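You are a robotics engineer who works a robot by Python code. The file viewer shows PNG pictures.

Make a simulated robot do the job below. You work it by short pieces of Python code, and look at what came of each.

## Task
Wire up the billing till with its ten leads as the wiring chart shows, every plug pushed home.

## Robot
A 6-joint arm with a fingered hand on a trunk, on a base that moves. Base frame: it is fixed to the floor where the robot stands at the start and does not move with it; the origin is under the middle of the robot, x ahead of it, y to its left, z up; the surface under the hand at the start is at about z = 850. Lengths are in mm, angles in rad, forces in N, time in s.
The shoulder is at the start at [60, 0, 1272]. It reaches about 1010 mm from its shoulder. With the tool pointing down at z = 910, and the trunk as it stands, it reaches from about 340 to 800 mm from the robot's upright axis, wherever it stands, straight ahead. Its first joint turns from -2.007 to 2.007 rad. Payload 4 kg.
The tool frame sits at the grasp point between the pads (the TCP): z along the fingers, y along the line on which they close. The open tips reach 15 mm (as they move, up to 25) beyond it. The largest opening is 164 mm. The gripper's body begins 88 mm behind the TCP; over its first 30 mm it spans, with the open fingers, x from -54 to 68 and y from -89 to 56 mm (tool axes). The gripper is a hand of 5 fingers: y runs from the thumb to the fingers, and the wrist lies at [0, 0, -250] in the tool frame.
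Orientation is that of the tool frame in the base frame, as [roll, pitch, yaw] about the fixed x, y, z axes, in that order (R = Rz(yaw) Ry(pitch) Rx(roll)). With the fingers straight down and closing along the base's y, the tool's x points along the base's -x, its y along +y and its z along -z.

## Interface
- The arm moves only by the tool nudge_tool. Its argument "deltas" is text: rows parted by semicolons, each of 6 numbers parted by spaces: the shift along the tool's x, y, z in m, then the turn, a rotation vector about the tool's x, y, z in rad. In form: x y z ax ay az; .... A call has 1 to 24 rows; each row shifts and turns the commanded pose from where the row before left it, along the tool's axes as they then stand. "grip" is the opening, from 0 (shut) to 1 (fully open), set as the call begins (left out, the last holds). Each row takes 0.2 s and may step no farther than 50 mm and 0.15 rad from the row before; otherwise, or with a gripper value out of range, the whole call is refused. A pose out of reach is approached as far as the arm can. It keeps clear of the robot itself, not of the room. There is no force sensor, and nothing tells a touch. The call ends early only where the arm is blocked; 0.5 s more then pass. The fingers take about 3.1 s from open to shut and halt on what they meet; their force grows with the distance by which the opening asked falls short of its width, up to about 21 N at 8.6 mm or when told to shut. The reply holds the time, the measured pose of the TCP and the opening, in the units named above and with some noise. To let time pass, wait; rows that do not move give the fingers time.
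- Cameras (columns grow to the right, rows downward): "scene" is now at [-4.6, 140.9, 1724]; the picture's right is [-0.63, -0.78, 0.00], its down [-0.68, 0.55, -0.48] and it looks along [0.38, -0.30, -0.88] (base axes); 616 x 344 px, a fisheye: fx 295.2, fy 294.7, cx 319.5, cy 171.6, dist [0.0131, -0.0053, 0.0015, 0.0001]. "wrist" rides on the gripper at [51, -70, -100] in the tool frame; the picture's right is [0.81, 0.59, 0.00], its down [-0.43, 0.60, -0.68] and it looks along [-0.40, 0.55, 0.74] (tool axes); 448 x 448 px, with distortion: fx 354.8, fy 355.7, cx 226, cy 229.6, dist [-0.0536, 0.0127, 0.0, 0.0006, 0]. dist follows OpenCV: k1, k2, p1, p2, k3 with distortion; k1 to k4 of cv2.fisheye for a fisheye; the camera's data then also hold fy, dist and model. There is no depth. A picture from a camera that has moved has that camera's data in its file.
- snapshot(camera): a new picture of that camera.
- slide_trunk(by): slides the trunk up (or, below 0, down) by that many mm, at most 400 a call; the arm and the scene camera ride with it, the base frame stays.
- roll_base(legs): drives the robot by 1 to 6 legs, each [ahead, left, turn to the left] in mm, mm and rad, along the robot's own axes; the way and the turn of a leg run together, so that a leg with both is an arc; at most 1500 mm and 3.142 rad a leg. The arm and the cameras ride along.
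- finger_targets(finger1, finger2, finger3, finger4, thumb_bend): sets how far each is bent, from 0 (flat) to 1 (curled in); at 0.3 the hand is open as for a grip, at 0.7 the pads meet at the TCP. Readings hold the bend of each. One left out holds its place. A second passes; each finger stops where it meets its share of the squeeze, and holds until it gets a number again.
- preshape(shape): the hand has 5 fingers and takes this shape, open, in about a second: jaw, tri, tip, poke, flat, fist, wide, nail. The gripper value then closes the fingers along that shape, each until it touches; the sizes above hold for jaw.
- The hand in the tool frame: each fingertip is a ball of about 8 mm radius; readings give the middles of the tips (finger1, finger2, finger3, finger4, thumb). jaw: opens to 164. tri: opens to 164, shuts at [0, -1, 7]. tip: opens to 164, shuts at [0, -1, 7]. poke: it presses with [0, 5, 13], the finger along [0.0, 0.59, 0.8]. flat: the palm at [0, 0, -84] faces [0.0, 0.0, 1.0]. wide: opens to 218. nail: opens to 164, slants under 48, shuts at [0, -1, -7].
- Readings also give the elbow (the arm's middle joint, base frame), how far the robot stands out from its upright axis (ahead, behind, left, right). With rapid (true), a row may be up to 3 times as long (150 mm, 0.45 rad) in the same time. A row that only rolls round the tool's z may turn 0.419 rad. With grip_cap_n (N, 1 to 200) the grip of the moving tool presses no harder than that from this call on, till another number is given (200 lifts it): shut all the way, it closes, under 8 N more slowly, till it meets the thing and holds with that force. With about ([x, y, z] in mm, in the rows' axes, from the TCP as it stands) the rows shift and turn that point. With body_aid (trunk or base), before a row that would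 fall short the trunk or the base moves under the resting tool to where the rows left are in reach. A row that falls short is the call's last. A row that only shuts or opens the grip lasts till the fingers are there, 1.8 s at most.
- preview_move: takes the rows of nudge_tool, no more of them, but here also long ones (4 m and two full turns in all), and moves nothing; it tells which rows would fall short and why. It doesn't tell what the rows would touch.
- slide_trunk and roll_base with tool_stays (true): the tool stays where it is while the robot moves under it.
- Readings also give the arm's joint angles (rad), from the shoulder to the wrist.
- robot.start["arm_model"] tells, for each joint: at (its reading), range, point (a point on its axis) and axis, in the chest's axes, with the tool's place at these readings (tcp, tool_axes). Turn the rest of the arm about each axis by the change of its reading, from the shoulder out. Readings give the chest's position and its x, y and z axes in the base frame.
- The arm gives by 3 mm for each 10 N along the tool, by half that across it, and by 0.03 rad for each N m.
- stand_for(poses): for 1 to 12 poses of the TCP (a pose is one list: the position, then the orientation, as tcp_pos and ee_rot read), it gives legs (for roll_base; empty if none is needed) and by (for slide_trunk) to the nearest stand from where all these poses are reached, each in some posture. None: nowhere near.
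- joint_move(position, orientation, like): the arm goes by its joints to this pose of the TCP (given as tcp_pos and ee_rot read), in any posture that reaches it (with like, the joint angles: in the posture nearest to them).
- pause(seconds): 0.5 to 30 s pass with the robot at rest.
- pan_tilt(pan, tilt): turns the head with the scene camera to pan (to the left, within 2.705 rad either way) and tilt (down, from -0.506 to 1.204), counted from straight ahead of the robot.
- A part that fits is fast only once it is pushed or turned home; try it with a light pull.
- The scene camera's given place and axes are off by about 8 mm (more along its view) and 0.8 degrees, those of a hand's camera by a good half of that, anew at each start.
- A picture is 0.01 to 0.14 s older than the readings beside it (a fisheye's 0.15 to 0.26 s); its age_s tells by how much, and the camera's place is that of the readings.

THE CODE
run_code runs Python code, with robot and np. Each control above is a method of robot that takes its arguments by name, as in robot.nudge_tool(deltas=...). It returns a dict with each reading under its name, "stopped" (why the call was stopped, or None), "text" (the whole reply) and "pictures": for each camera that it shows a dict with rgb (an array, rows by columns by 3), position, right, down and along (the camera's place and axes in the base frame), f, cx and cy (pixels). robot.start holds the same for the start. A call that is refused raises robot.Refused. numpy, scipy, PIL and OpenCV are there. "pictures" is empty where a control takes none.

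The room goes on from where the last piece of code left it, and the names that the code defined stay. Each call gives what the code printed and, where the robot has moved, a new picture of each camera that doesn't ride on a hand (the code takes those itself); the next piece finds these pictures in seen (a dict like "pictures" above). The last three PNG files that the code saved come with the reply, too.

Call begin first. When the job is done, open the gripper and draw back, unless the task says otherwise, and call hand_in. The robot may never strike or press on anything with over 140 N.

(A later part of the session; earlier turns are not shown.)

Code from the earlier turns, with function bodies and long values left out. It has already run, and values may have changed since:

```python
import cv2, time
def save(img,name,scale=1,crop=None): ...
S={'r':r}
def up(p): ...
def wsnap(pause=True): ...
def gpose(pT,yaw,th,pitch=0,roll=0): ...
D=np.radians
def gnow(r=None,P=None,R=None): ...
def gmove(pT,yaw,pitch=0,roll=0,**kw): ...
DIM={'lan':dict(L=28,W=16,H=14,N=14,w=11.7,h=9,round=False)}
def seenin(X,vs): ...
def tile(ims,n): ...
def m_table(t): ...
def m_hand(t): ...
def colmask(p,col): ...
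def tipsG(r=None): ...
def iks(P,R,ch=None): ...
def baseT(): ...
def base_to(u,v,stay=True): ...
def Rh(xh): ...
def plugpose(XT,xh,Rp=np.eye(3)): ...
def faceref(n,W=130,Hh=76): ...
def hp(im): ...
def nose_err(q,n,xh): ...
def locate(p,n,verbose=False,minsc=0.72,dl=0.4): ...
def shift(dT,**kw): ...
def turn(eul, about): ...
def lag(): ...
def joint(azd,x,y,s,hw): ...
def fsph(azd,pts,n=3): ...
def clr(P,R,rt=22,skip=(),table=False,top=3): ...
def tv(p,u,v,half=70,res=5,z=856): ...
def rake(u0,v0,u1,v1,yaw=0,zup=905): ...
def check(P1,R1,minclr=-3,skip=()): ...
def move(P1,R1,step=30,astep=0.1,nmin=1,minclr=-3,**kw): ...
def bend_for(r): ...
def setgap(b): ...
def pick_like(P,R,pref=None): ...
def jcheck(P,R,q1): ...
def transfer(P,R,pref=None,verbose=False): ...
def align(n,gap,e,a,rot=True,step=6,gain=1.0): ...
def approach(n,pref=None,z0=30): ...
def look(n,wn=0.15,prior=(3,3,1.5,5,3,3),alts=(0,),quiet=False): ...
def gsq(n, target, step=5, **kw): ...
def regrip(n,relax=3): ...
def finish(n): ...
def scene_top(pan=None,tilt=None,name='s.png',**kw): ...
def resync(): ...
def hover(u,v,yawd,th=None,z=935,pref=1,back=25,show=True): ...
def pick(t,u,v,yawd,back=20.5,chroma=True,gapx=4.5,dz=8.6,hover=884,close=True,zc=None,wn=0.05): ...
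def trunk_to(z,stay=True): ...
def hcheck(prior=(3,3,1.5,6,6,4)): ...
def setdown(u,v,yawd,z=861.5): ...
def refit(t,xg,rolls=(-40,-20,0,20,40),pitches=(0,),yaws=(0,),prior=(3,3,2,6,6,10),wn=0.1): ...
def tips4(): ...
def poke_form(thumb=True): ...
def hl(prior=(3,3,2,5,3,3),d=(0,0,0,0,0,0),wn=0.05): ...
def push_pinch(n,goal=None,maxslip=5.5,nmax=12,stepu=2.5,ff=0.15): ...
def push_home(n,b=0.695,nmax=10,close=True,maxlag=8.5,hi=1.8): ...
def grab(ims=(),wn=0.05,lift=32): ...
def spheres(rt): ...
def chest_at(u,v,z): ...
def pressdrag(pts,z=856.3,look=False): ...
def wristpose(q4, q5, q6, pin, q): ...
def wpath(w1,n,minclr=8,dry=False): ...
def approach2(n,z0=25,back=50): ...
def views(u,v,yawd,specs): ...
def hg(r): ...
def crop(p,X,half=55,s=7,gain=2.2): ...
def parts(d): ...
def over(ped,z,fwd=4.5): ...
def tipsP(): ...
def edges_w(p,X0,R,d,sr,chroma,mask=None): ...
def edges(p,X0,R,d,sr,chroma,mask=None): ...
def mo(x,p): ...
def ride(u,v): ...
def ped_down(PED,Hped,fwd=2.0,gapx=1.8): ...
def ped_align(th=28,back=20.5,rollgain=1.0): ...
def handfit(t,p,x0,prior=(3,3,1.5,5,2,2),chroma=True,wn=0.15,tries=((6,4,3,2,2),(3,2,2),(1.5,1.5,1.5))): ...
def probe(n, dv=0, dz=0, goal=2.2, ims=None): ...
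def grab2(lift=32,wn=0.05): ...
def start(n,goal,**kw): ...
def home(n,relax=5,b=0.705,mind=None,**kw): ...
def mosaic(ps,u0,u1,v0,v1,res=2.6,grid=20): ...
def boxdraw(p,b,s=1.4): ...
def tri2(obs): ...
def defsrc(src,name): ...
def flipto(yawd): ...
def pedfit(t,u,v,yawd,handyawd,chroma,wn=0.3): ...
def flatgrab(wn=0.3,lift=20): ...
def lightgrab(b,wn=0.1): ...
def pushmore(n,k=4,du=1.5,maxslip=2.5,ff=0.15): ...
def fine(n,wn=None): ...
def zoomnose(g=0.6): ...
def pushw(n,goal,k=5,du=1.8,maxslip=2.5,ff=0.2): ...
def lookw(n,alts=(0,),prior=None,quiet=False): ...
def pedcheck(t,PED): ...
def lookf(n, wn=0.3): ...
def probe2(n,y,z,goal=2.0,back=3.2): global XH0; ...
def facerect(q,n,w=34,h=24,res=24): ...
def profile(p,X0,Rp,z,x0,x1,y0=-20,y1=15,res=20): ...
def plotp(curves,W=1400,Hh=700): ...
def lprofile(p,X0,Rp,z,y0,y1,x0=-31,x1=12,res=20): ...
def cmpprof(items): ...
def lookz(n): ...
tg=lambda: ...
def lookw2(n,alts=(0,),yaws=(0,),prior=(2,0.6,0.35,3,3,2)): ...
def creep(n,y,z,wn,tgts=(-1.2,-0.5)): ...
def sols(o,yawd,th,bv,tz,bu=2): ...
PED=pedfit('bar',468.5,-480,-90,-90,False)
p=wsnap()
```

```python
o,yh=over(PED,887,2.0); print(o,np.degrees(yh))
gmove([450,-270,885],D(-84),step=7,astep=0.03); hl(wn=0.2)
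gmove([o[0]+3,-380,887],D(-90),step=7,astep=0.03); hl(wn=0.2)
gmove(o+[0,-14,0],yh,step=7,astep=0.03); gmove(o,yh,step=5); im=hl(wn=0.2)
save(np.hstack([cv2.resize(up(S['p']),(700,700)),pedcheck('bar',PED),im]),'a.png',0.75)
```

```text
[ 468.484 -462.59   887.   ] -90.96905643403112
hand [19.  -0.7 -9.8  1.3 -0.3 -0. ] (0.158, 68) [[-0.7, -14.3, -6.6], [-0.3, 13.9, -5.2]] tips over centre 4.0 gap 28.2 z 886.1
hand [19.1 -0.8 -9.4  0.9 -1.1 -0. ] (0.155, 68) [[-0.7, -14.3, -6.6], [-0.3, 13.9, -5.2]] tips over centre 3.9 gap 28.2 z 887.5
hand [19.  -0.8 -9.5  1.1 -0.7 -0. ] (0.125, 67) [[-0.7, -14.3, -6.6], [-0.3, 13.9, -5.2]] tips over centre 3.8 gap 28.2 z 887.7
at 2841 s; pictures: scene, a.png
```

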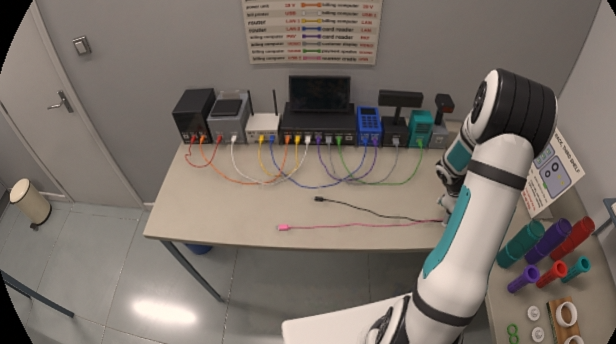

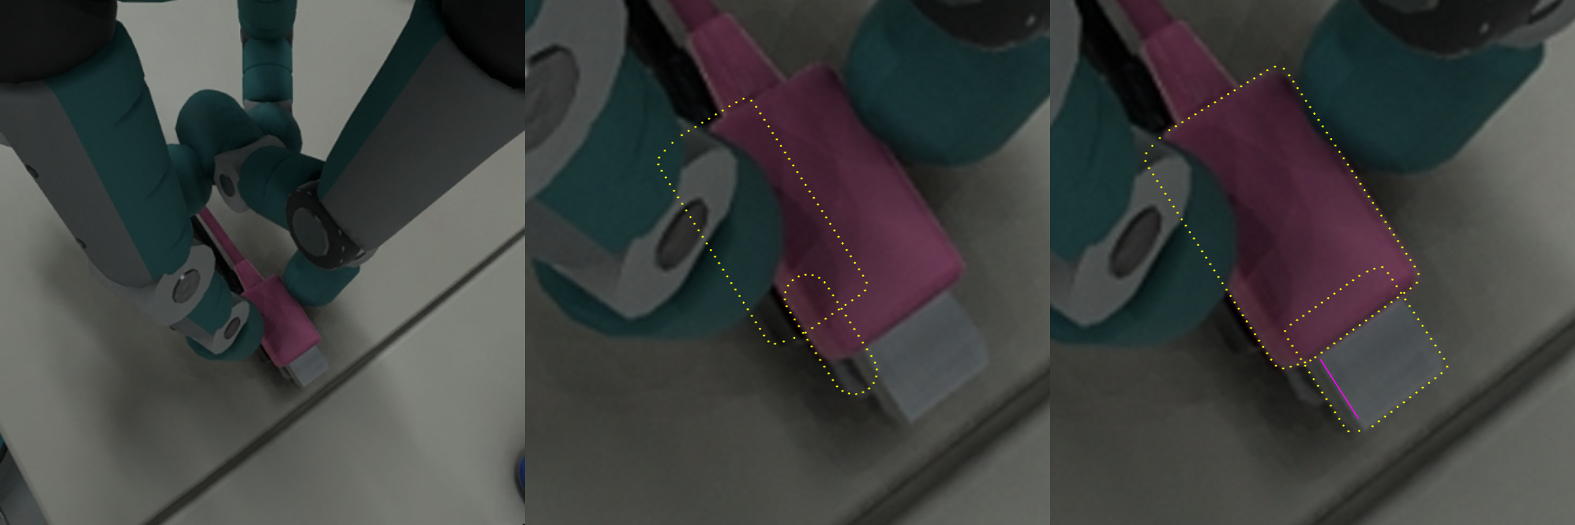

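```python
S['wn']=0.2
ped_down(PED,11.5,fwd=1.5,press=3,gapx=1.4)
```

```text
hand [19.1 -0.8 -9.4  1.1 -1.  -0. ] (0.128, 66) [[-0.7, -14.3, -6.6], [-0.3, 13.9, -5.2]] tips over centre 3.9 gap 28.2 z 888.2
err [-0.8 -0.2  0. ]
refit [19.9 -0.8 -4.9  1.7  0.8 -0. ] (159, 0.139, 94) [[0.4, -18.0, 0.5], [0.9, 18.0, -0.3]]
[[-20.1, -16.6, 5.2], [-18.5, 19.4, 4.4]]
on [ 468.1 -481.8  868.4  -89.     0.9   -0.3] expected z 866.7
at 2847 s; pictures: scene, b.png
```

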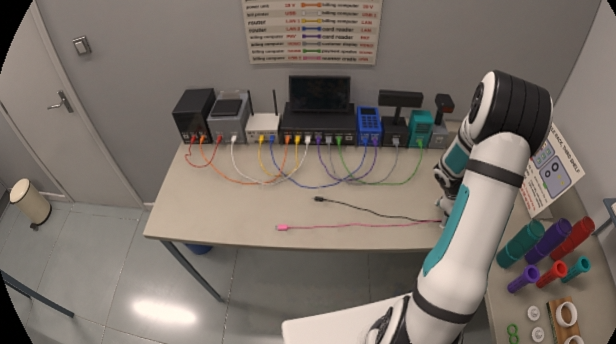

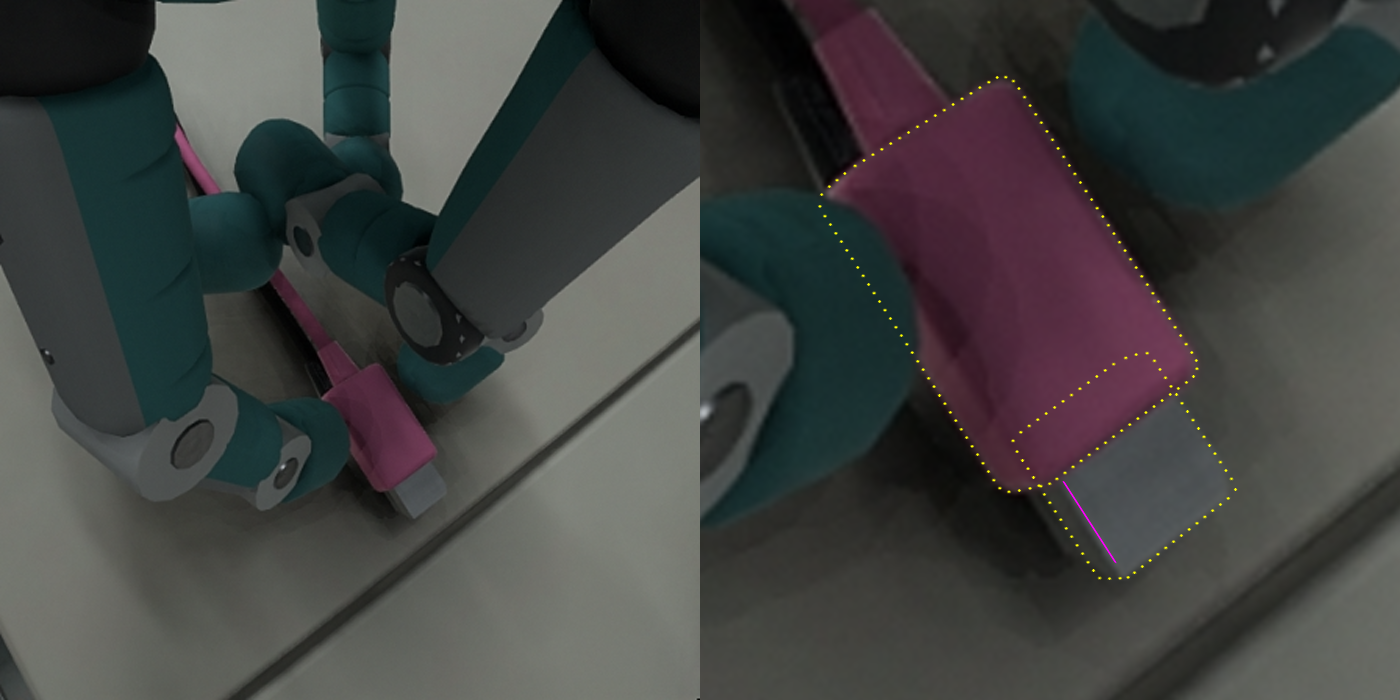

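```python
S['on'][4:]=0; S['on'][2]=867.7
ped_align(30,21,0); S['xh'][5]=0; im=hl(wn=0.2); print(tipsP())
```

```text
refit [20.6 -0.5  1.7  0.2 -0.1 -0. ] (137, 0.159, 88) [[0.4, -18.0, 0.6], [1.0, 18.0, -0.3]]
[[-20.3, -17.4, -1.1], [-19.6, 18.6, -2.0]]
on [ 467.8 -481.1  868.7  -88.7   -0.1   -0.2]
hand [20.6 -0.5  1.7  0.2  0.1 -0. ] (0.158, 89) [[0.4, -18.0, 0.6], [1.0, 18.0, -0.3]] tips over centre -1.6 gap 36.0 z 866.9
[[-20.3, -17.4, -1.2], [-19.6, 18.6, -2.0]]
at 2849 s; pictures: scene, b.png
```

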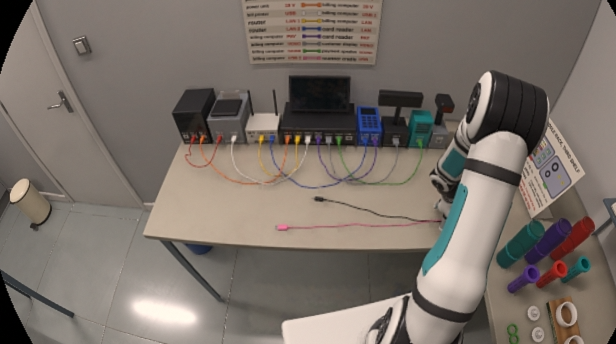

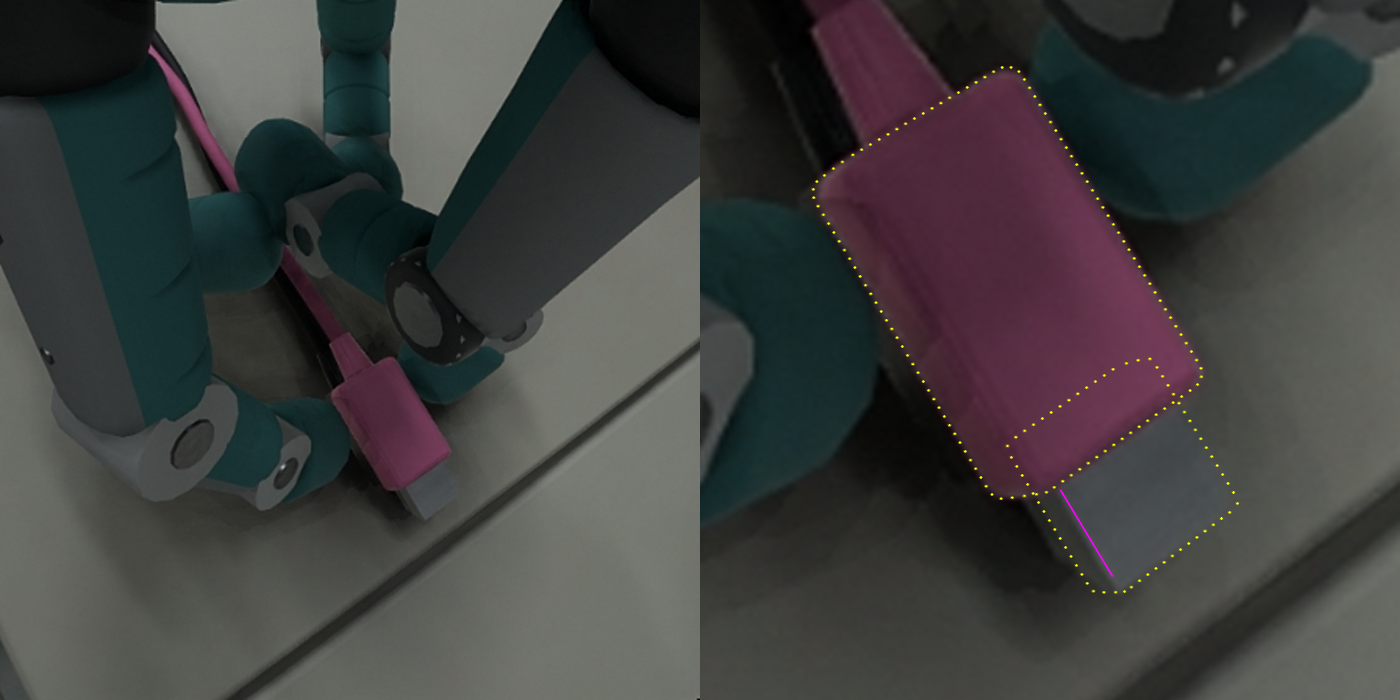

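```python
shift([0,0,0.8],step=2); S['xh'][2]-=0.8
grab(wn=0.2,lift=20); print(tipsP())
```

```text
hand [17.3 -1.4  1.6 -1.3  2.1 -0. ] (0.142, 67) [[-3.4, -13.1, 1.6], [-1.7, 13.9, -0.1]] tips over centre -1.5 gap 27.1 z 868.3
hand [16.2 -1.4  0.8 -1.8  2.3 -0. ] (0.165, 65) [[-4.0, -13.1, 0.9], [-3.5, 14.2, 0.3]] tips over centre -1.0 gap 27.3 z 895.2
[[-19.8, -12.3, -0.7], [-20.2, 15.0, -1.3]]
at 2856 s; pictures: scene, b.png
```

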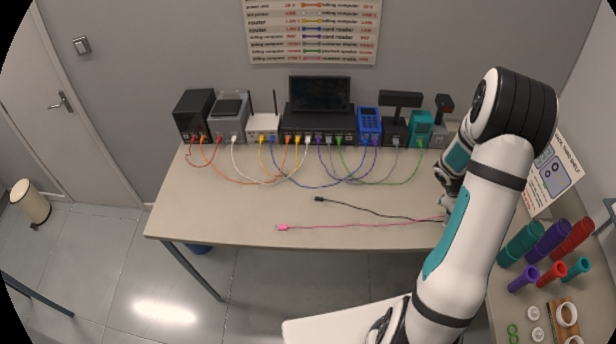

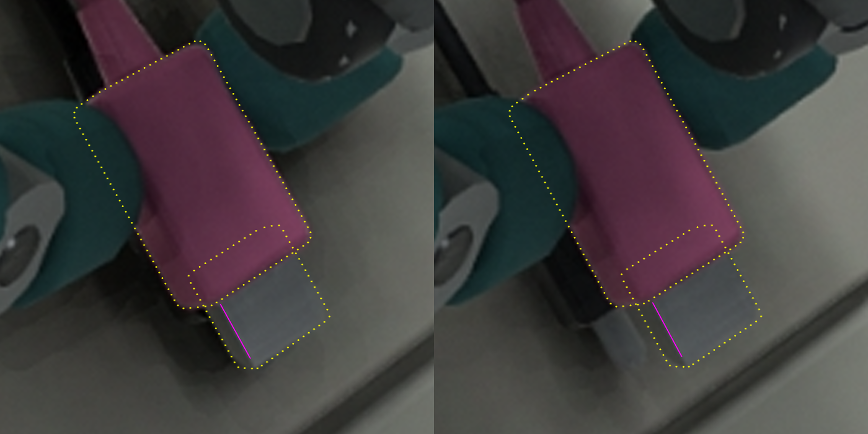

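```python
gmove([480,-470,915],D(-88),step=10)
gmove([560,-492,918],D(-68),step=12,astep=0.05); hl(wn=0.2)
gmove([640,-496,918],D(-50),step=12,astep=0.05)
gmove([695,-490,918],D(-38),step=12,astep=0.05); im=hl(wn=0.2)
trunk_to(1070); resync(); im=hl(wn=0.2); print(S['r']['joint angles'],gnow())
save(np.hstack([cv2.resize(up(S['p']),(700,700)),im]),'a.png',0.75)
```

```text
hand [16.2 -1.2  0.4 -1.8  2.8 -0. ] (0.129, 69) [[-4.0, -13.1, 0.9], [-3.5, 14.2, 0.3]] tips over centre -0.8 gap 27.3 z 917.7
hand [16.2 -1.2  0.4 -2.2  2.5 -0. ] (0.128, 72) [[-4.0, -13.1, 0.9], [-3.5, 14.2, 0.3]] tips over centre -0.7 gap 27.3 z 917.5
hand [16.2 -1.3  0.5 -2.2  2.3 -0. ] (0.124, 72) [[-4.0, -13.1, 0.9], [-3.5, 14.2, 0.3]] tips over centre -0.7 gap 27.3 z 917.1
[0.658, 0.604, 0.0, 1.583, -0.278, 0.463, -2.683] (array([ 693.959, -489.93 ,  917.507]), array([-37.885,   0.23 ,  -0.286]))
at 2866 s; pictures: scene, a.png
```

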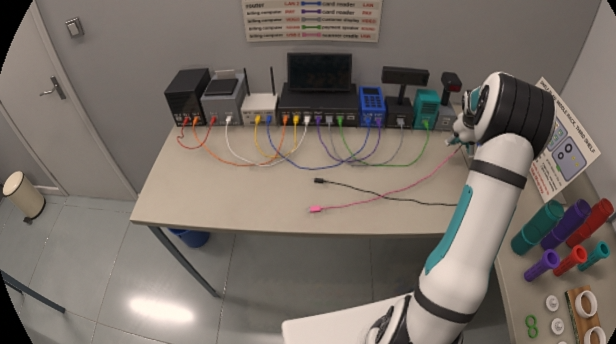

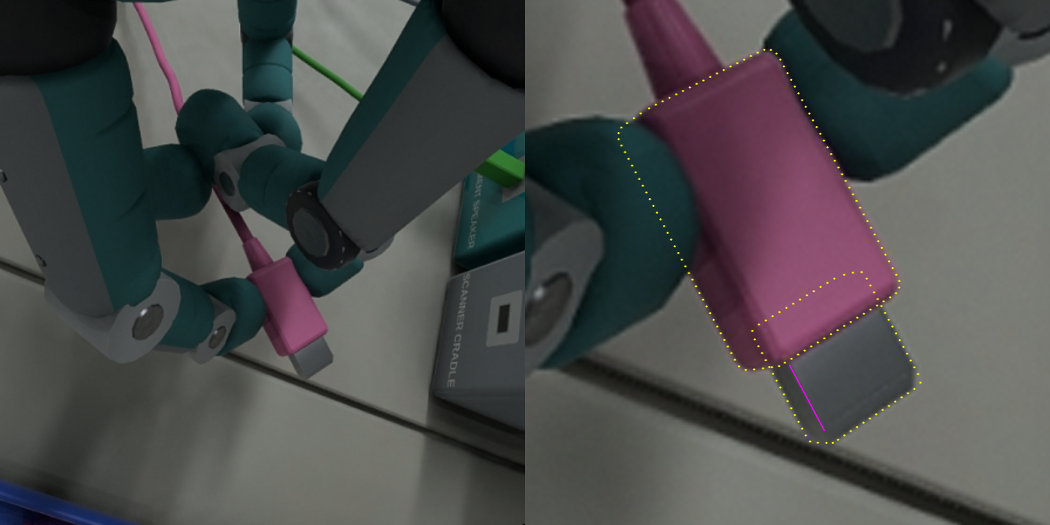

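```python
flipto(-8); im=hl(wn=0.2)
save(np.hstack([cv2.resize(up(S['p']),(700,700)),im]),'a.png',0.75)
```

```text
from [-0.278  0.463 -2.683] target [ 0.78  0.62  0.    1.57 -2.73 -0.51 -0.72]
end [ 0.71  0.54  0.    1.84 -0.55 -0.06 -2.41] [-36. -16.   9.] (43.5, 'c2', 'table') 7
[0.71, 0.539, 0.0, 1.833, -0.485, -0.052, -2.475] None
end [ 0.74  0.55  0.    1.79 -2.   -0.12 -1.15] [-25. -13.   4.] (44.0, 'c2', 'table') 12
[0.744, 0.546, 0.0, 1.787, -2.07, -0.12, -1.08] None
end [ 0.78  0.62  0.    1.57 -2.73 -0.51 -0.72] [-8. -0.  0.] (44.1, 'f1', 'tray') 8
[0.777, 0.618, 0.0, 1.56, -2.724, -0.511, -0.719] None
(array([ 696.282, -490.231,  917.738]), array([-7.918,  0.   ,  0.172]))
hand [16.3 -1.4  0.8 -2.6  2.8 -0. ] (0.137, 75) [[-4.0, -13.1, 0.9], [-3.5, 14.2, 0.3]] tips over centre -1.2 gap 27.3 z 918.1
at 2873 s; pictures: scene, a.png
```

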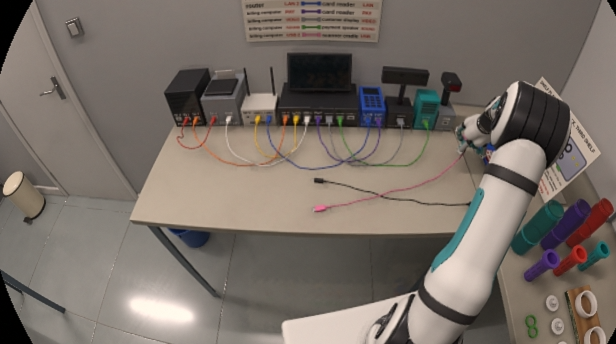

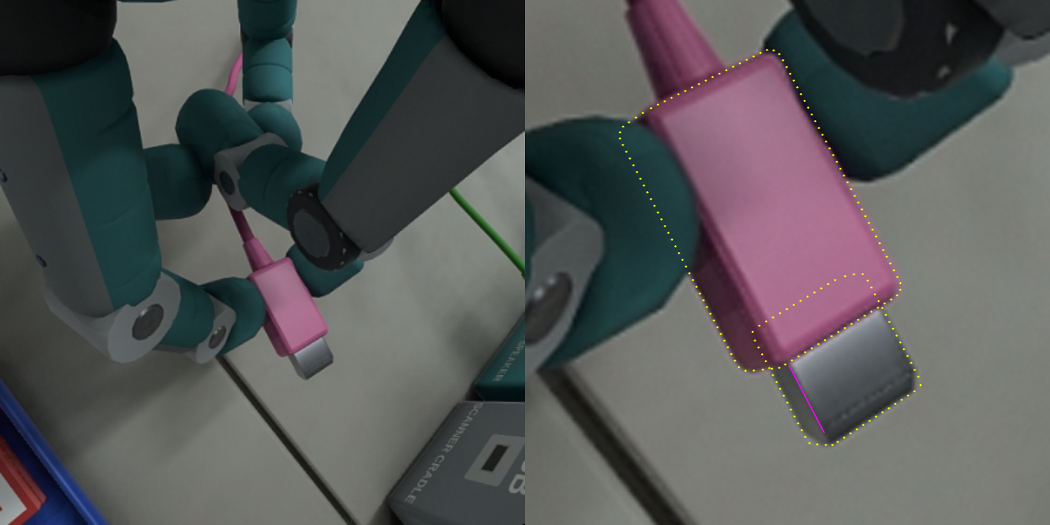

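```python
approach2('NUSB')
save(np.hstack([cv2.resize(up(S['p']),(700,700),interpolation=cv2.INTER_CUBIC),S['im']]),'b.png'); save(facerect(S['q'],'NUSB'),'c.png')
```

```text
hand [16.4 -1.4  0.9 -2.4  2.6 -0. ] (135, 0.14, 74)
hand [16.3 -1.5  0.8 -2.7  2.8 -0. ] (0.13, 73) loc ([0.0, 1.8, 0.7], 7, 0.14) NOSE [-20.8   0.7  -0.2] [-0.4  0.4 -0. ] lag [ 0.8 -0.8 -0. ] tips [-3.8  0.5  0.6]
hand [16.4 -1.5  0.8 -2.6  2.7 -0. ] (0.135, 76) loc ([-0.4, 2.2, 1.3], 5, 0.14) NOSE [-9.7  0.8  0.6] [ 0.1 -0.1  0.1] lag [ 0.4 -1.6 -0.6] tips [-3.8  0.5  0.6]
hand [16.4 -1.5  0.8 -2.7  2.4 -0. ] (0.14, 73) loc ([-0.2, 1.2, 1.0], 4, 0.22) NOSE [-2.1 -0.9 -0.5] [ 0.1 -0.4  0. ] lag [ 0.  -0.7 -0. ] tips [-3.8  0.5  0.6]
hand [16.3 -1.5  0.9 -2.5  2.8 -0. ] (0.139, 71) loc ([0.2, 2.6, 0.7], 3, 0.19) NOSE [-2.3  0.5  0.3] [ 0.3 -0.1  0. ] lag [ 0.3 -1.1 -0.4] tips [-3.8  0.5  0.6]
hand [16.3 -1.4  0.8 -2.6  2.8 -0. ] (0.135, 74) loc ([-0.7, 2.1, 0.5], 3, 0.19) NOSE [-1.2  0.   0. ] [ 0.1 -0.1  0. ] lag [-0.4 -1.2 -0.5] tips [-3.8  0.5  0.6]
[0.702, 0.798, 0.0, 1.335, -2.611, -0.555, -0.904]
at 2881 s; pictures: scene, b.png, c.png
```

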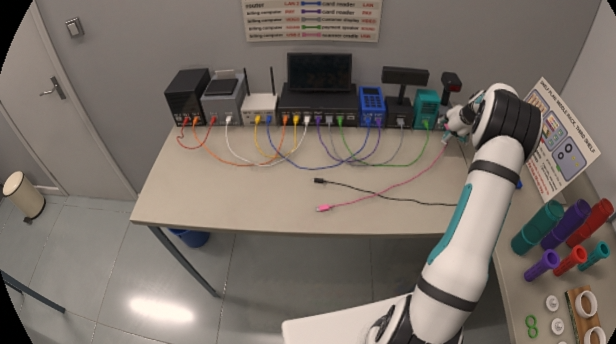

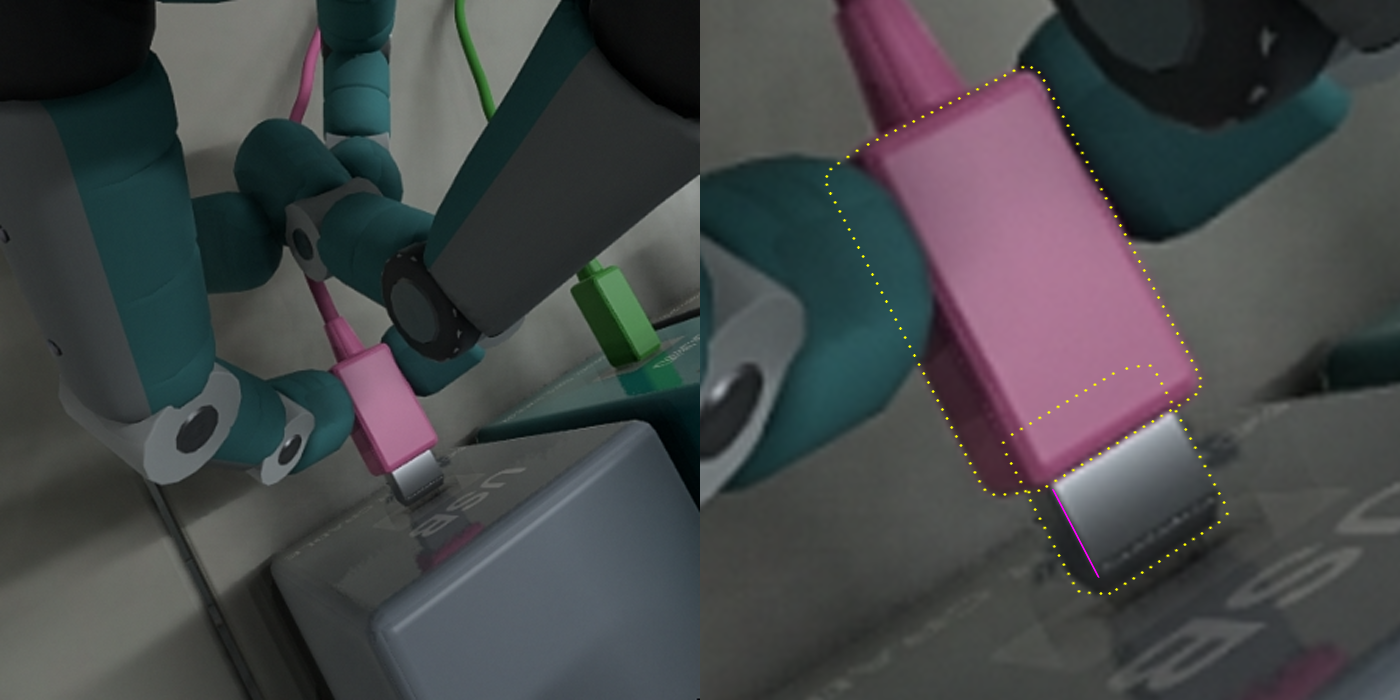

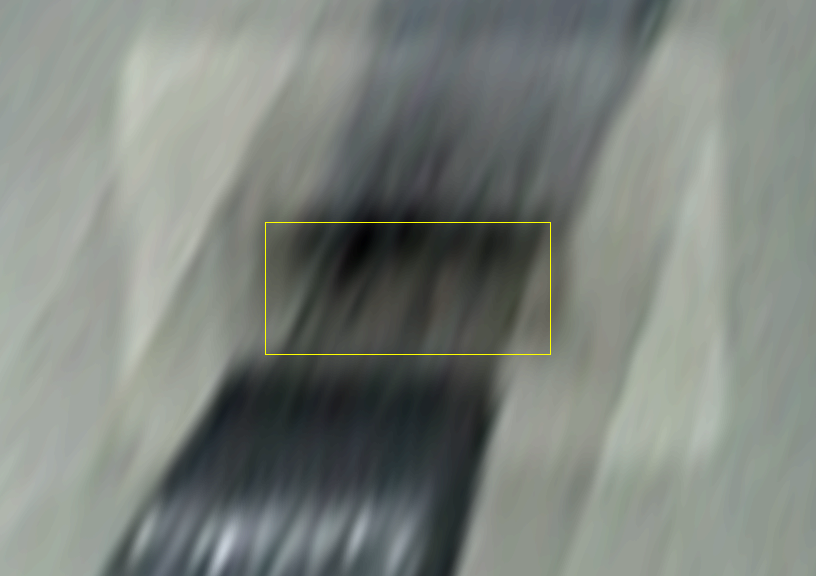

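```python
push_pinch('NUSB',goal=4.2,maxslip=2.5,stepu=1.8,nmax=6)
```

```text
hand [16.3 -1.5  0.9 -2.6  2.7 -0. ] (0.135, 73) loc ([0.2, 1.6, -0.3], 3, 0.17) NOSE [-0.  -0.4  0.5] [ 0.2 -0.1  0. ] lag [ 0.2 -0.8 -0.9] tips [-3.8  0.5  0.6]
hand [15.7 -1.6  0.9 -3.   2.4 -0. ] (0.151, 70) loc ([-0.6, 2.2, -0.4], 3, 0.18) NOSE [ 0.8 -0.3  0.6] [-0.2 -0.5  0.1] lag [ 0.5 -0.9 -0.9] tips [-4.6  0.4  0.7]
hand [15.  -1.8  1.6 -3.6  0.  -0. ] (0.158, 68) loc ([-0.6, 2.1, 0.7], 3, 0.19) NOSE [ 1.8 -0.1  0.2] [-0.8 -2.7  0.1] lag [ 0.6 -1.2  0.5] tips [-5.4  0.2  0.5]
hand [14.3 -1.9  1.5 -4.3 -0.3 -0. ] (0.145, 72) loc ([-0.3, 1.5, 1.2], 3, 0.2) NOSE [ 2.3 -0.3  0.7] [-1.5 -3.1  0.2] lag [ 1.2 -1.5  1.1] tips [-5.4  0.2  0.5]
hand [13.7 -1.8  0.7 -4.   1.1 -0. ] (0.154, 65) loc ([-0.3, 1.5, 0.4], 3, 0.22) NOSE [ 2.5 -0.4  1.2] [-1.2 -1.7  0.2] lag [ 1.9 -1.7  0.8] tips [-5.2  0.7 -0. ]
hand [12.4 -1.3  0.5 -2.9  1.6 -0. ] (0.159, 67) loc ([0.0, 1.3, 0.5], 3, 0.21) NOSE [ 2.8 -0.4  1.1] [-0.1 -1.2  0.1] lag [ 1.9 -1.5  1.3] tips [-6.9  1.  -0.3]
slip 0.8
at 2888 s; pictures: scene, b.png
```

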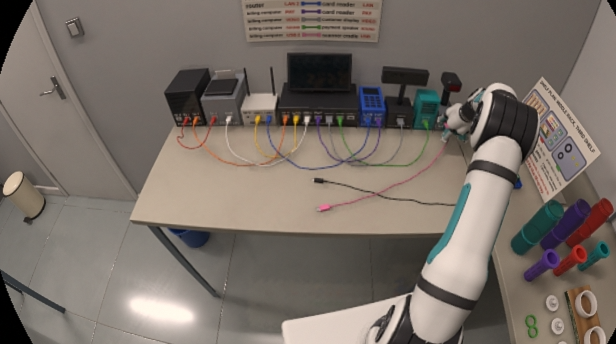

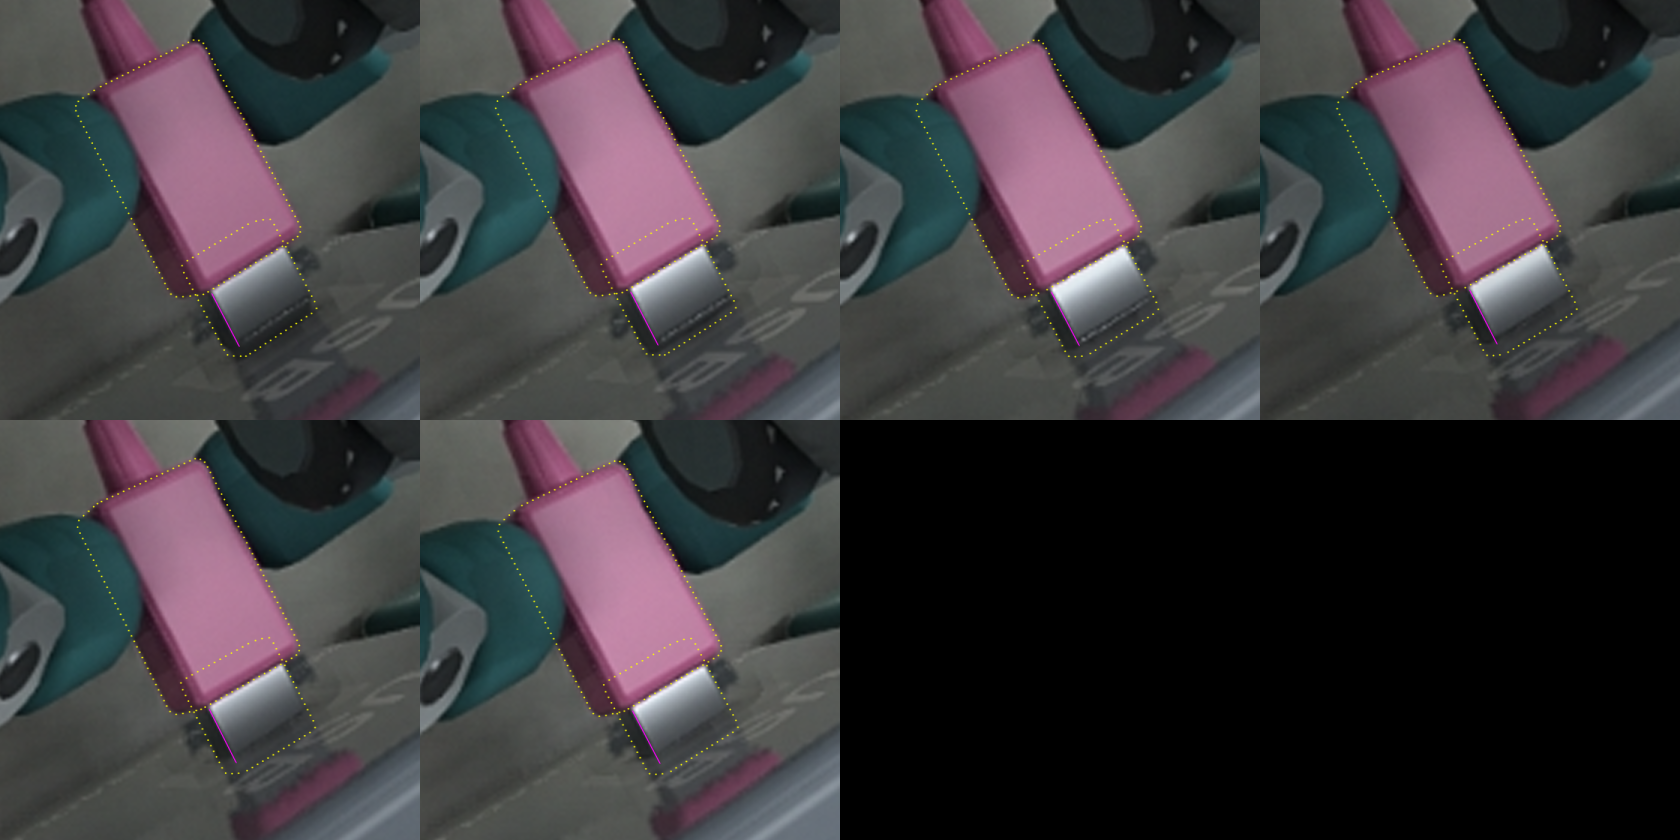

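```python
pushmore('NUSB',k=4,du=1.6,ff=0.1)
```

```text
hand [11.6 -1.1 -0.2 -2.7  2.8 -0. ] (0.15, 66) loc ([-0.1, 1.6, 0.6], 2, 0.19) NOSE [ 3.5 -0.5  1.5] [0.1 0.1 0.1] lag [ 2.  -1.1  0.4] tips [-7.7  1.3 -0.4]
   rel 19.3 [[-19.3, -12.3, -0.7], [-19.5, 15.3, -1.5]]
hand [10.9 -0.8 -0.6 -2.   3.2 -0. ] (0.149, 63) loc ([-0.2, 2.0, 1.1], 1, 0.01) NOSE [ 3.9 -0.5  1.3] [0.8 0.5 0.1] lag [ 2.5 -0.8  0.4] tips [-8.   0.6 -0.2]
   rel 18.9 [[-19.3, -13.8, -0.2], [-18.6, 15.3, -1.3]]
hand [10.3 -0.7 -0.7 -1.9  3.6 -0. ] (0.146, 66) loc ([0.0, 1.4, 0.8], 1, 0.01) NOSE [ 4.1 -0.3  1.1] [1.  0.9 0.1] lag [ 3.2 -0.6  0.3] tips [-8.9  1.1 -0.5]
   rel 19.2 [[-18.9, -12.8, 0.2], [-19.5, 15.2, -2.2]]
hand [ 9.4 -1.1 -0.5 -2.8  3.3 -0. ] (0.158, 62) loc ([0.3, 2.2, 1.3], 1, 0.01) NOSE [ 4.7 -0.1  0.7] [0.  0.5 0.1] lag [ 3.4 -1.1  0.7] tips [-9.5  1.  -0.9]
   rel 18.9 [[-19.0, -12.9, -0.7], [-18.9, 15.2, -2.2]]
at 2891 s; pictures: scene, b.png
```

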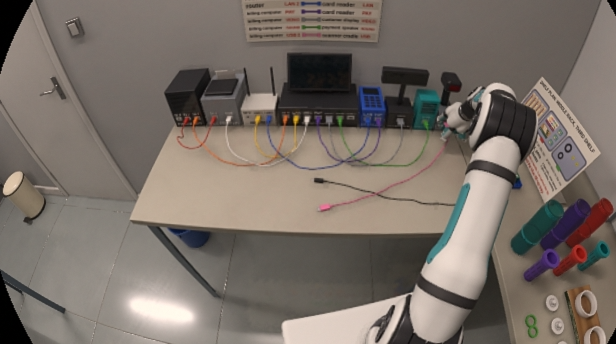

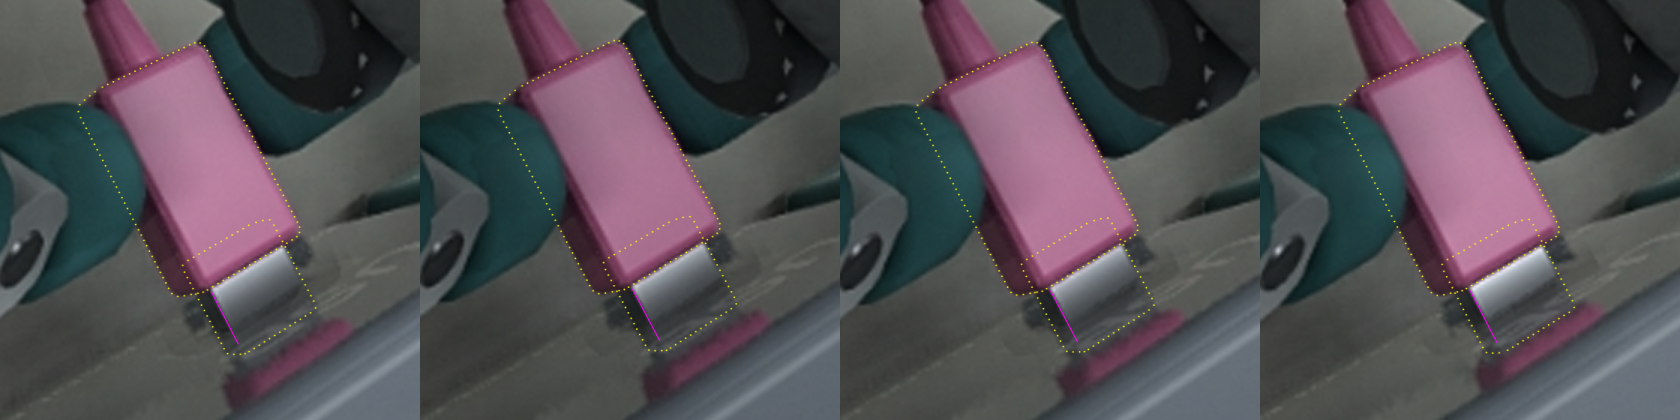

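```python
home('NUSB',relax=7,b=0.70,mind=2.8)
```

```text
hand [20.8 -1.2 -2.2 -3.8  4.8 -0.1] (0.12, 102) loc ([0.5, 1.7, 0.3], 3, 0.19) NOSE [4.5 0.  0.4] [-1.   1.8  0. ] lag [-0.  -0.9 -0.2] tips [0.6 0.7 0.9] 39.0
hand [37.   0.2  1.8 -1.5  1.  -0. ] (0.155, 121) loc ([-0.4, 1.7, -0.1], 3, 0.15) NOSE [ 4.6 -0.   0.4] [-1.3  1.1 -0. ] lag [-0.1 -0.8  0.8] tips [0.6 0.7 0.9] 39.0
hand [37.  -0.4  1.1 -1.5  1.1 -0. ] (0.156, 121) loc ([0.1, 1.5, 0.9], 3, 0.14) NOSE [ 4.5 -0.   0.5] [-1.3  1.1 -0. ] lag [-0.1 -1.2  1. ] tips [0.6 0.7 0.9] 39.0
hand [37.5 -0.4  0.3  1.4 -0.1 -0.1] (0.14, 125) loc ([-0.6, 1.8, -0.3], 3, 0.16) NOSE [ 4.3 -0.1  0.6] [ 1.6 -0.1 -0. ] lag [ 0.7 -0.8  0.3] tips [-1.3 -0.2 -2.3] 16.3
hand [33.9 -0.1 -0.9  2.4  0.8 -0. ] (0.133, 119) loc ([-0.2, 1.1, -0.1], 3, 0.18) NOSE [ 4.4 -0.1  0.7] [ 2.6  0.9 -0. ] lag [ 2.2 -0.8  0.6] tips [-4.  -0.8 -1.9] 18.1
hand [31.1  0.6 -0.4 -0.4  3.2 -0.1] (0.118, 104) loc ([-0.8, 1.5, 0.2], 3, 0.16) NOSE [ 4.8 -0.2  0.8] [-0.2  3.3 -0. ] lag [ 3.4 -0.8  1.1] tips [-3.   1.5 -1.5] 18.0
hand [30.9  0.2  0.  -0.8  2.1 -0.1] (0.128, 105) loc ([-0.8, 2.3, 0.8], 3, 0.15) NOSE [ 7.1 -0.3  0.8] [-0.6  2.3 -0. ] lag [ 3.9 -1.3  0.7] tips [-2.8  1.5 -1.7] 18.1
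hand [29.5 -0.9  0.3  0.9  1.6 -0.1] (0.124, 103) loc ([-0.5, 1.4, 0.7], 3, 0.15) NOSE [ 9.  -0.1  0.8] [ 1.2  1.8 -0. ] lag [ 3.6 -2.3  0.5] tips [-4.5 -0.3 -2.2] 18.8
hand [29.4 -1.3  0.7  1.   0.2 -0.1] (0.122, 103) loc ([-0.4, 2.1, 0.8], 3, 0.11) NOSE [ 9.1 -0.1  0.8] [1.3 0.7 0. ] lag [ 5.4 -2.4  0.4] tips [-4.  -0.8 -2.7] 17.7
hand [27.   0.4  0.   0.1 -0.  -0.1] (0.112, 104) loc ([-0.3, 1.4, 1.1], 3, 0.15) NOSE [ 9.2 -0.2  0.7] [ 0.3  0.2 -0. ] lag [ 5.  -0.6  0.1] tips [-6.8  1.8 -2.7] 19.3
3
at 2909 s; pictures: scene, a.png, b.png
```

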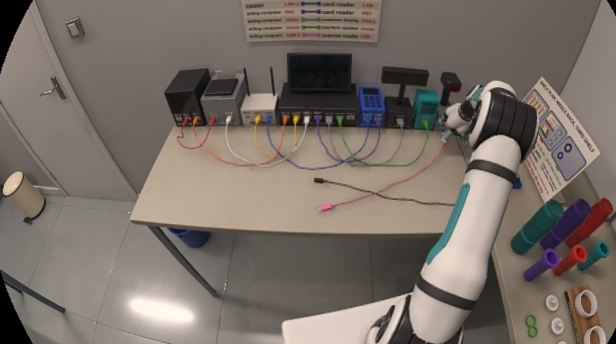

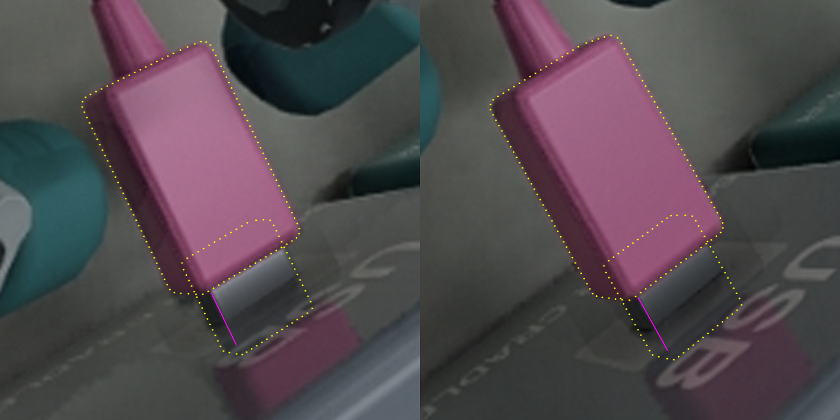

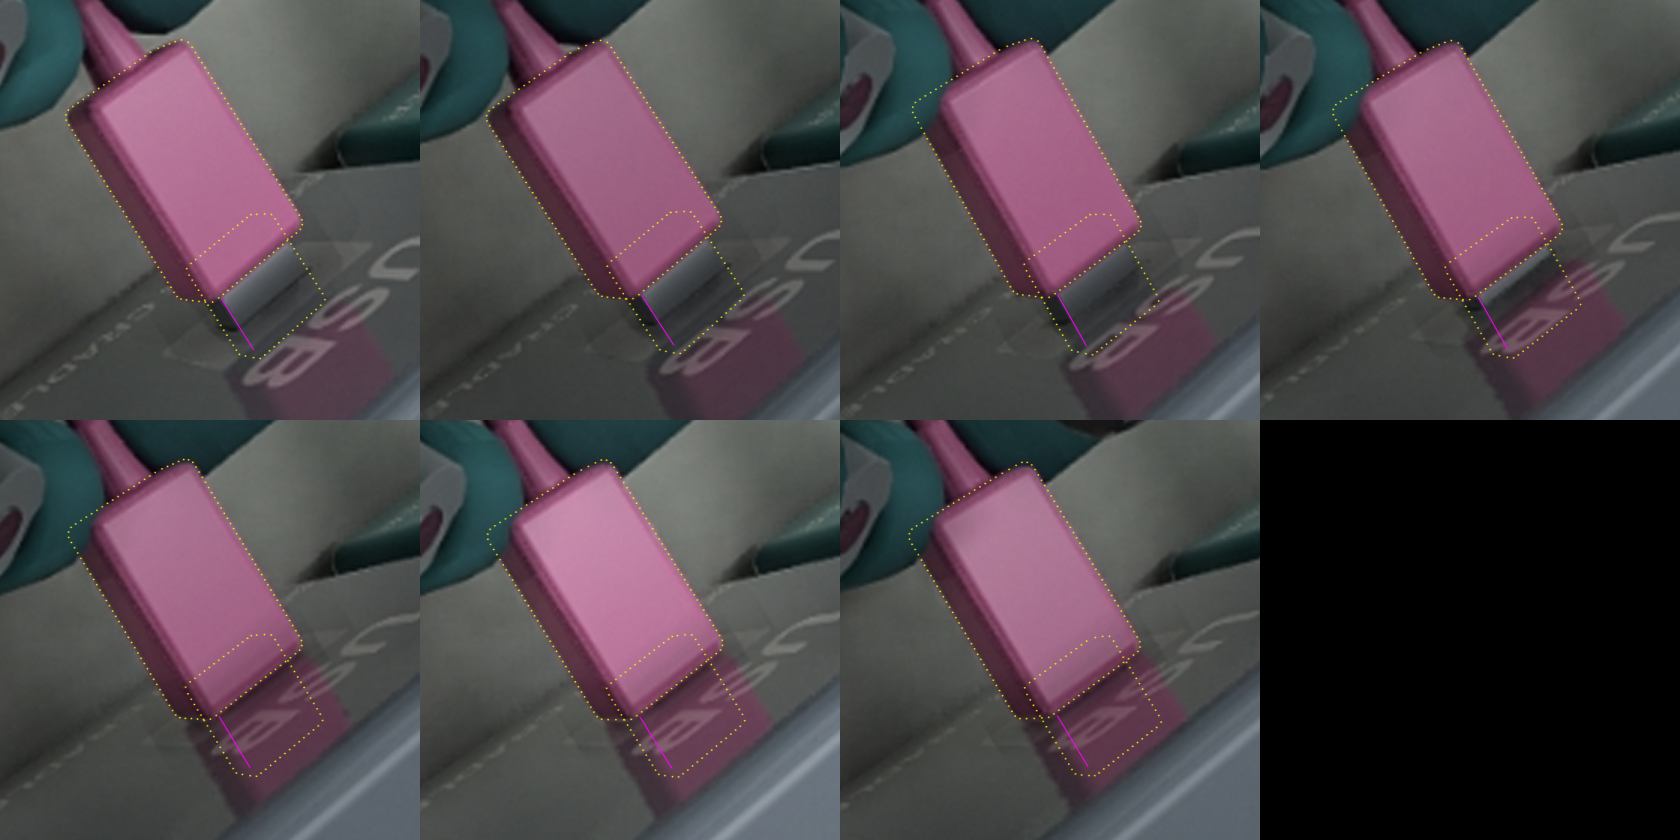

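```python
finish('NUSB'); shift([-50,0,10]); trunk_to(1170); resync()
scene_top(u0=350,u1=850,v0=-600,v1=320,res=1.5); print(gnow(),S['r']['joint angles'])
```

```text
hand [34.8 -0.9 -5.3  0.2  0.8 -0. ] (0.146, 114) loc ([-0.2, 1.8, 0.1], 3, 0.12) NOSE [ 9.1 -0.2  0.8] [ 0.5  0.8 -0. ] lag [-0.2 -1.8 -0.3] tips [ 1.  -0.4  0. ] 35.1
FINAL depth 9.1 of 9.1
(array([ 687.162, -450.289,  990.738]), array([0.275, 0.   , 0.057])) [0.752, 0.604, 0.0, 1.648, -2.58, -0.487, -0.969]
at 2919 s; pictures: scene, c.png, s.png
```

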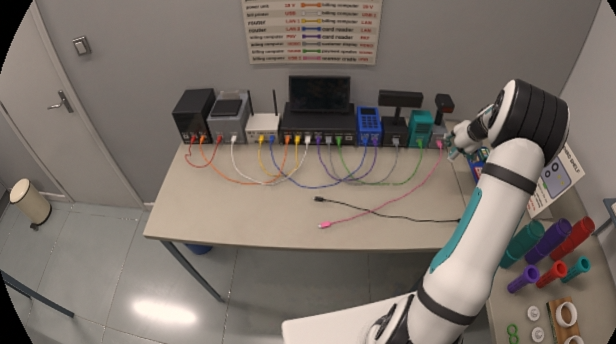

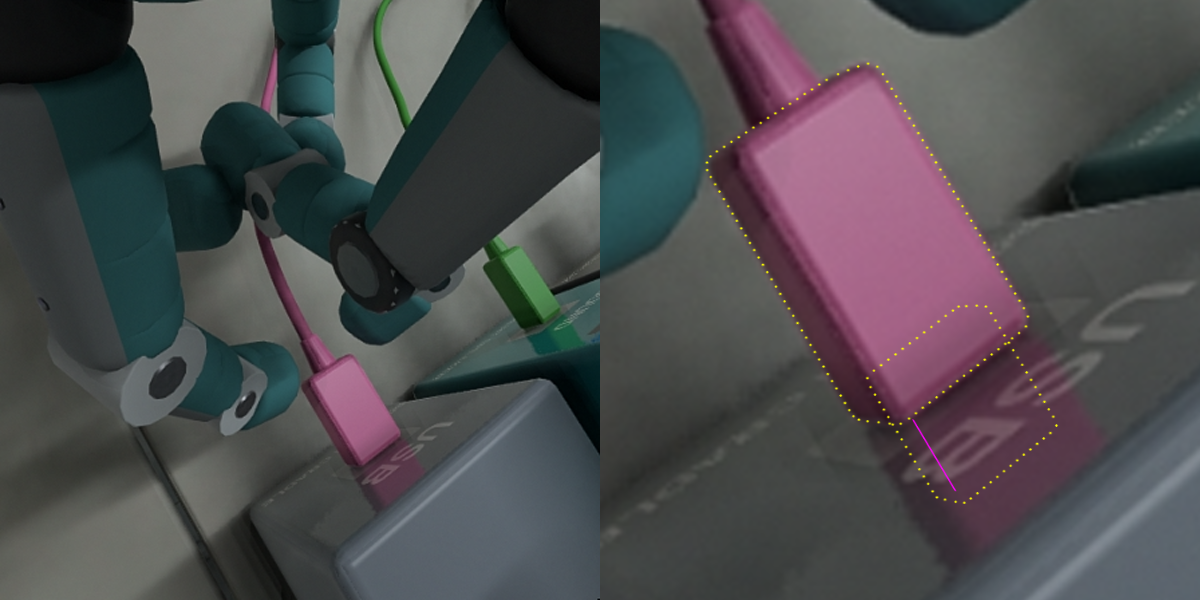

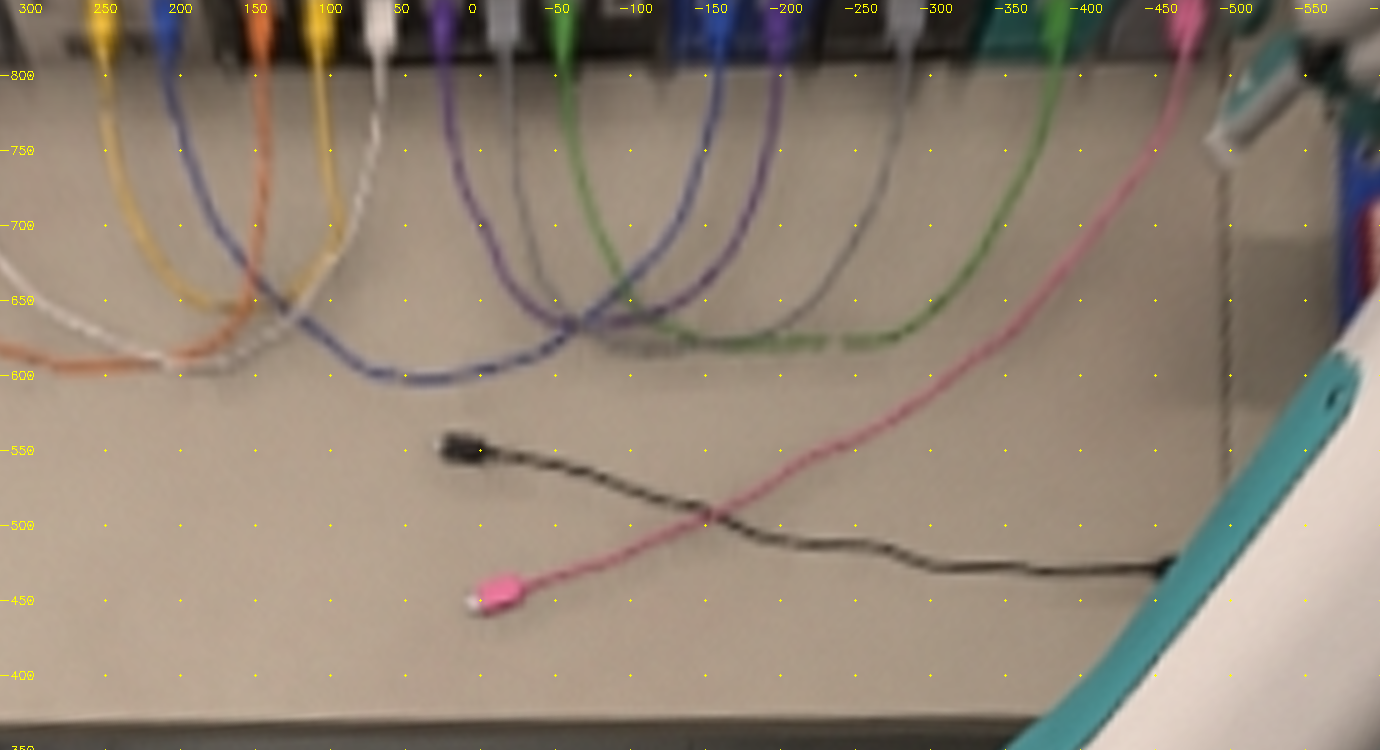

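```python
for bv in (110,150,200):
    print('base',bv)
    print(' pick',sols([456,-18,859],108,28,bv,1170))
    print(' ped',sols([547,2,868],85,28,bv,1170))
    print(' mid',sols([650,-60,915],30,29,bv,1170))
    print(' ins',sols([775,-96,896],0,29,bv,1060))
for th in (28,30,32): print(th,clr(*gpose(np.array([801-20,-96,896]),0,D(th)),14))
```

```text
base 110
 pick [[0.79, 0.73, 0.0, 1.86, 0.38, 0.97, 0.43], [0.8, 0.73, 0.0, 1.86, -2.76, -0.97, -2.71]]
 ped [[0.73, 0.76, 0.0, 1.76, 0.58, 0.91, 0.75], [0.73, 0.76, 0.0, 1.76, -2.56, -0.91, -2.4]]
 mid [[0.73, 0.67, 0.0, 1.77, 0.84, 0.58, 1.44], [0.73, 0.67, 0.0, 1.77, -2.3, -0.58, -1.7]]
 ins [[0.61, 0.72, 0.0, 1.4, 0.33, 0.56, 2.54], [0.61, 0.72, 0.0, 1.4, -2.81, -0.56, -0.6]]
base 150
 pick [[0.86, 0.77, 0.0, 1.79, 0.34, 1.02, 0.4], [0.86, 0.77, 0.0, 1.79, -2.8, -1.02, -2.74]]
 ped [[0.8, 0.8, 0.0, 1.69, 0.54, 0.96, 0.73], [0.8, 0.8, 0.0, 1.69, -2.6, -0.96, -2.41]]
 mid [[0.8, 0.71, 0.0, 1.7, 0.8, 0.63, 1.44], [0.8, 0.71, 0.0, 1.7, -2.34, -0.63, -1.71]]
 ins [[0.67, 0.77, 0.0, 1.33, 0.36, 0.61, 2.47], [0.67, 0.77, 0.0, 1.33, -2.79, -0.61, -0.67]]
base 200
 pick [[0.93, 0.82, 0.0, 1.67, 0.29, 1.09, 0.38], [0.93, 0.82, 0.0, 1.67, -2.85, -1.09, -2.76]]
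 ped [[0.87, 0.85, 0.0, 1.58, 0.49, 1.03, 0.71], [0.87, 0.85, 0.0, 1.58, -2.65, -1.03, -2.43]]
 mid [[0.87, 0.77, 0.0, 1.58, 0.75, 0.71, 1.44], [0.87, 0.77, 0.0, 1.58, -2.39, -0.71, -1.71]]
 ins [[0.74, 0.83, 0.0, 1.22, 0.37, 0.67, 2.41], [0.74, 0.83, 0.0, 1.22, -2.77, -0.67, -0.74]]
28 [(0.9, 'f4', 'CSND'), (6.4, 'f4', 'CSNDc'), (11.6, 'f1', 'C')]
30 [(0.9, 'f4', 'CSND'), (6.3, 'f4', 'CSNDc'), (11.6, 'f1', 'C')]
32 [(0.8, 'f4', 'CSND'), (6.1, 'f4', 'CSNDc'), (11.6, 'f1', 'C')]
at 2919 s; pictures: none, as the robot has not moved
```

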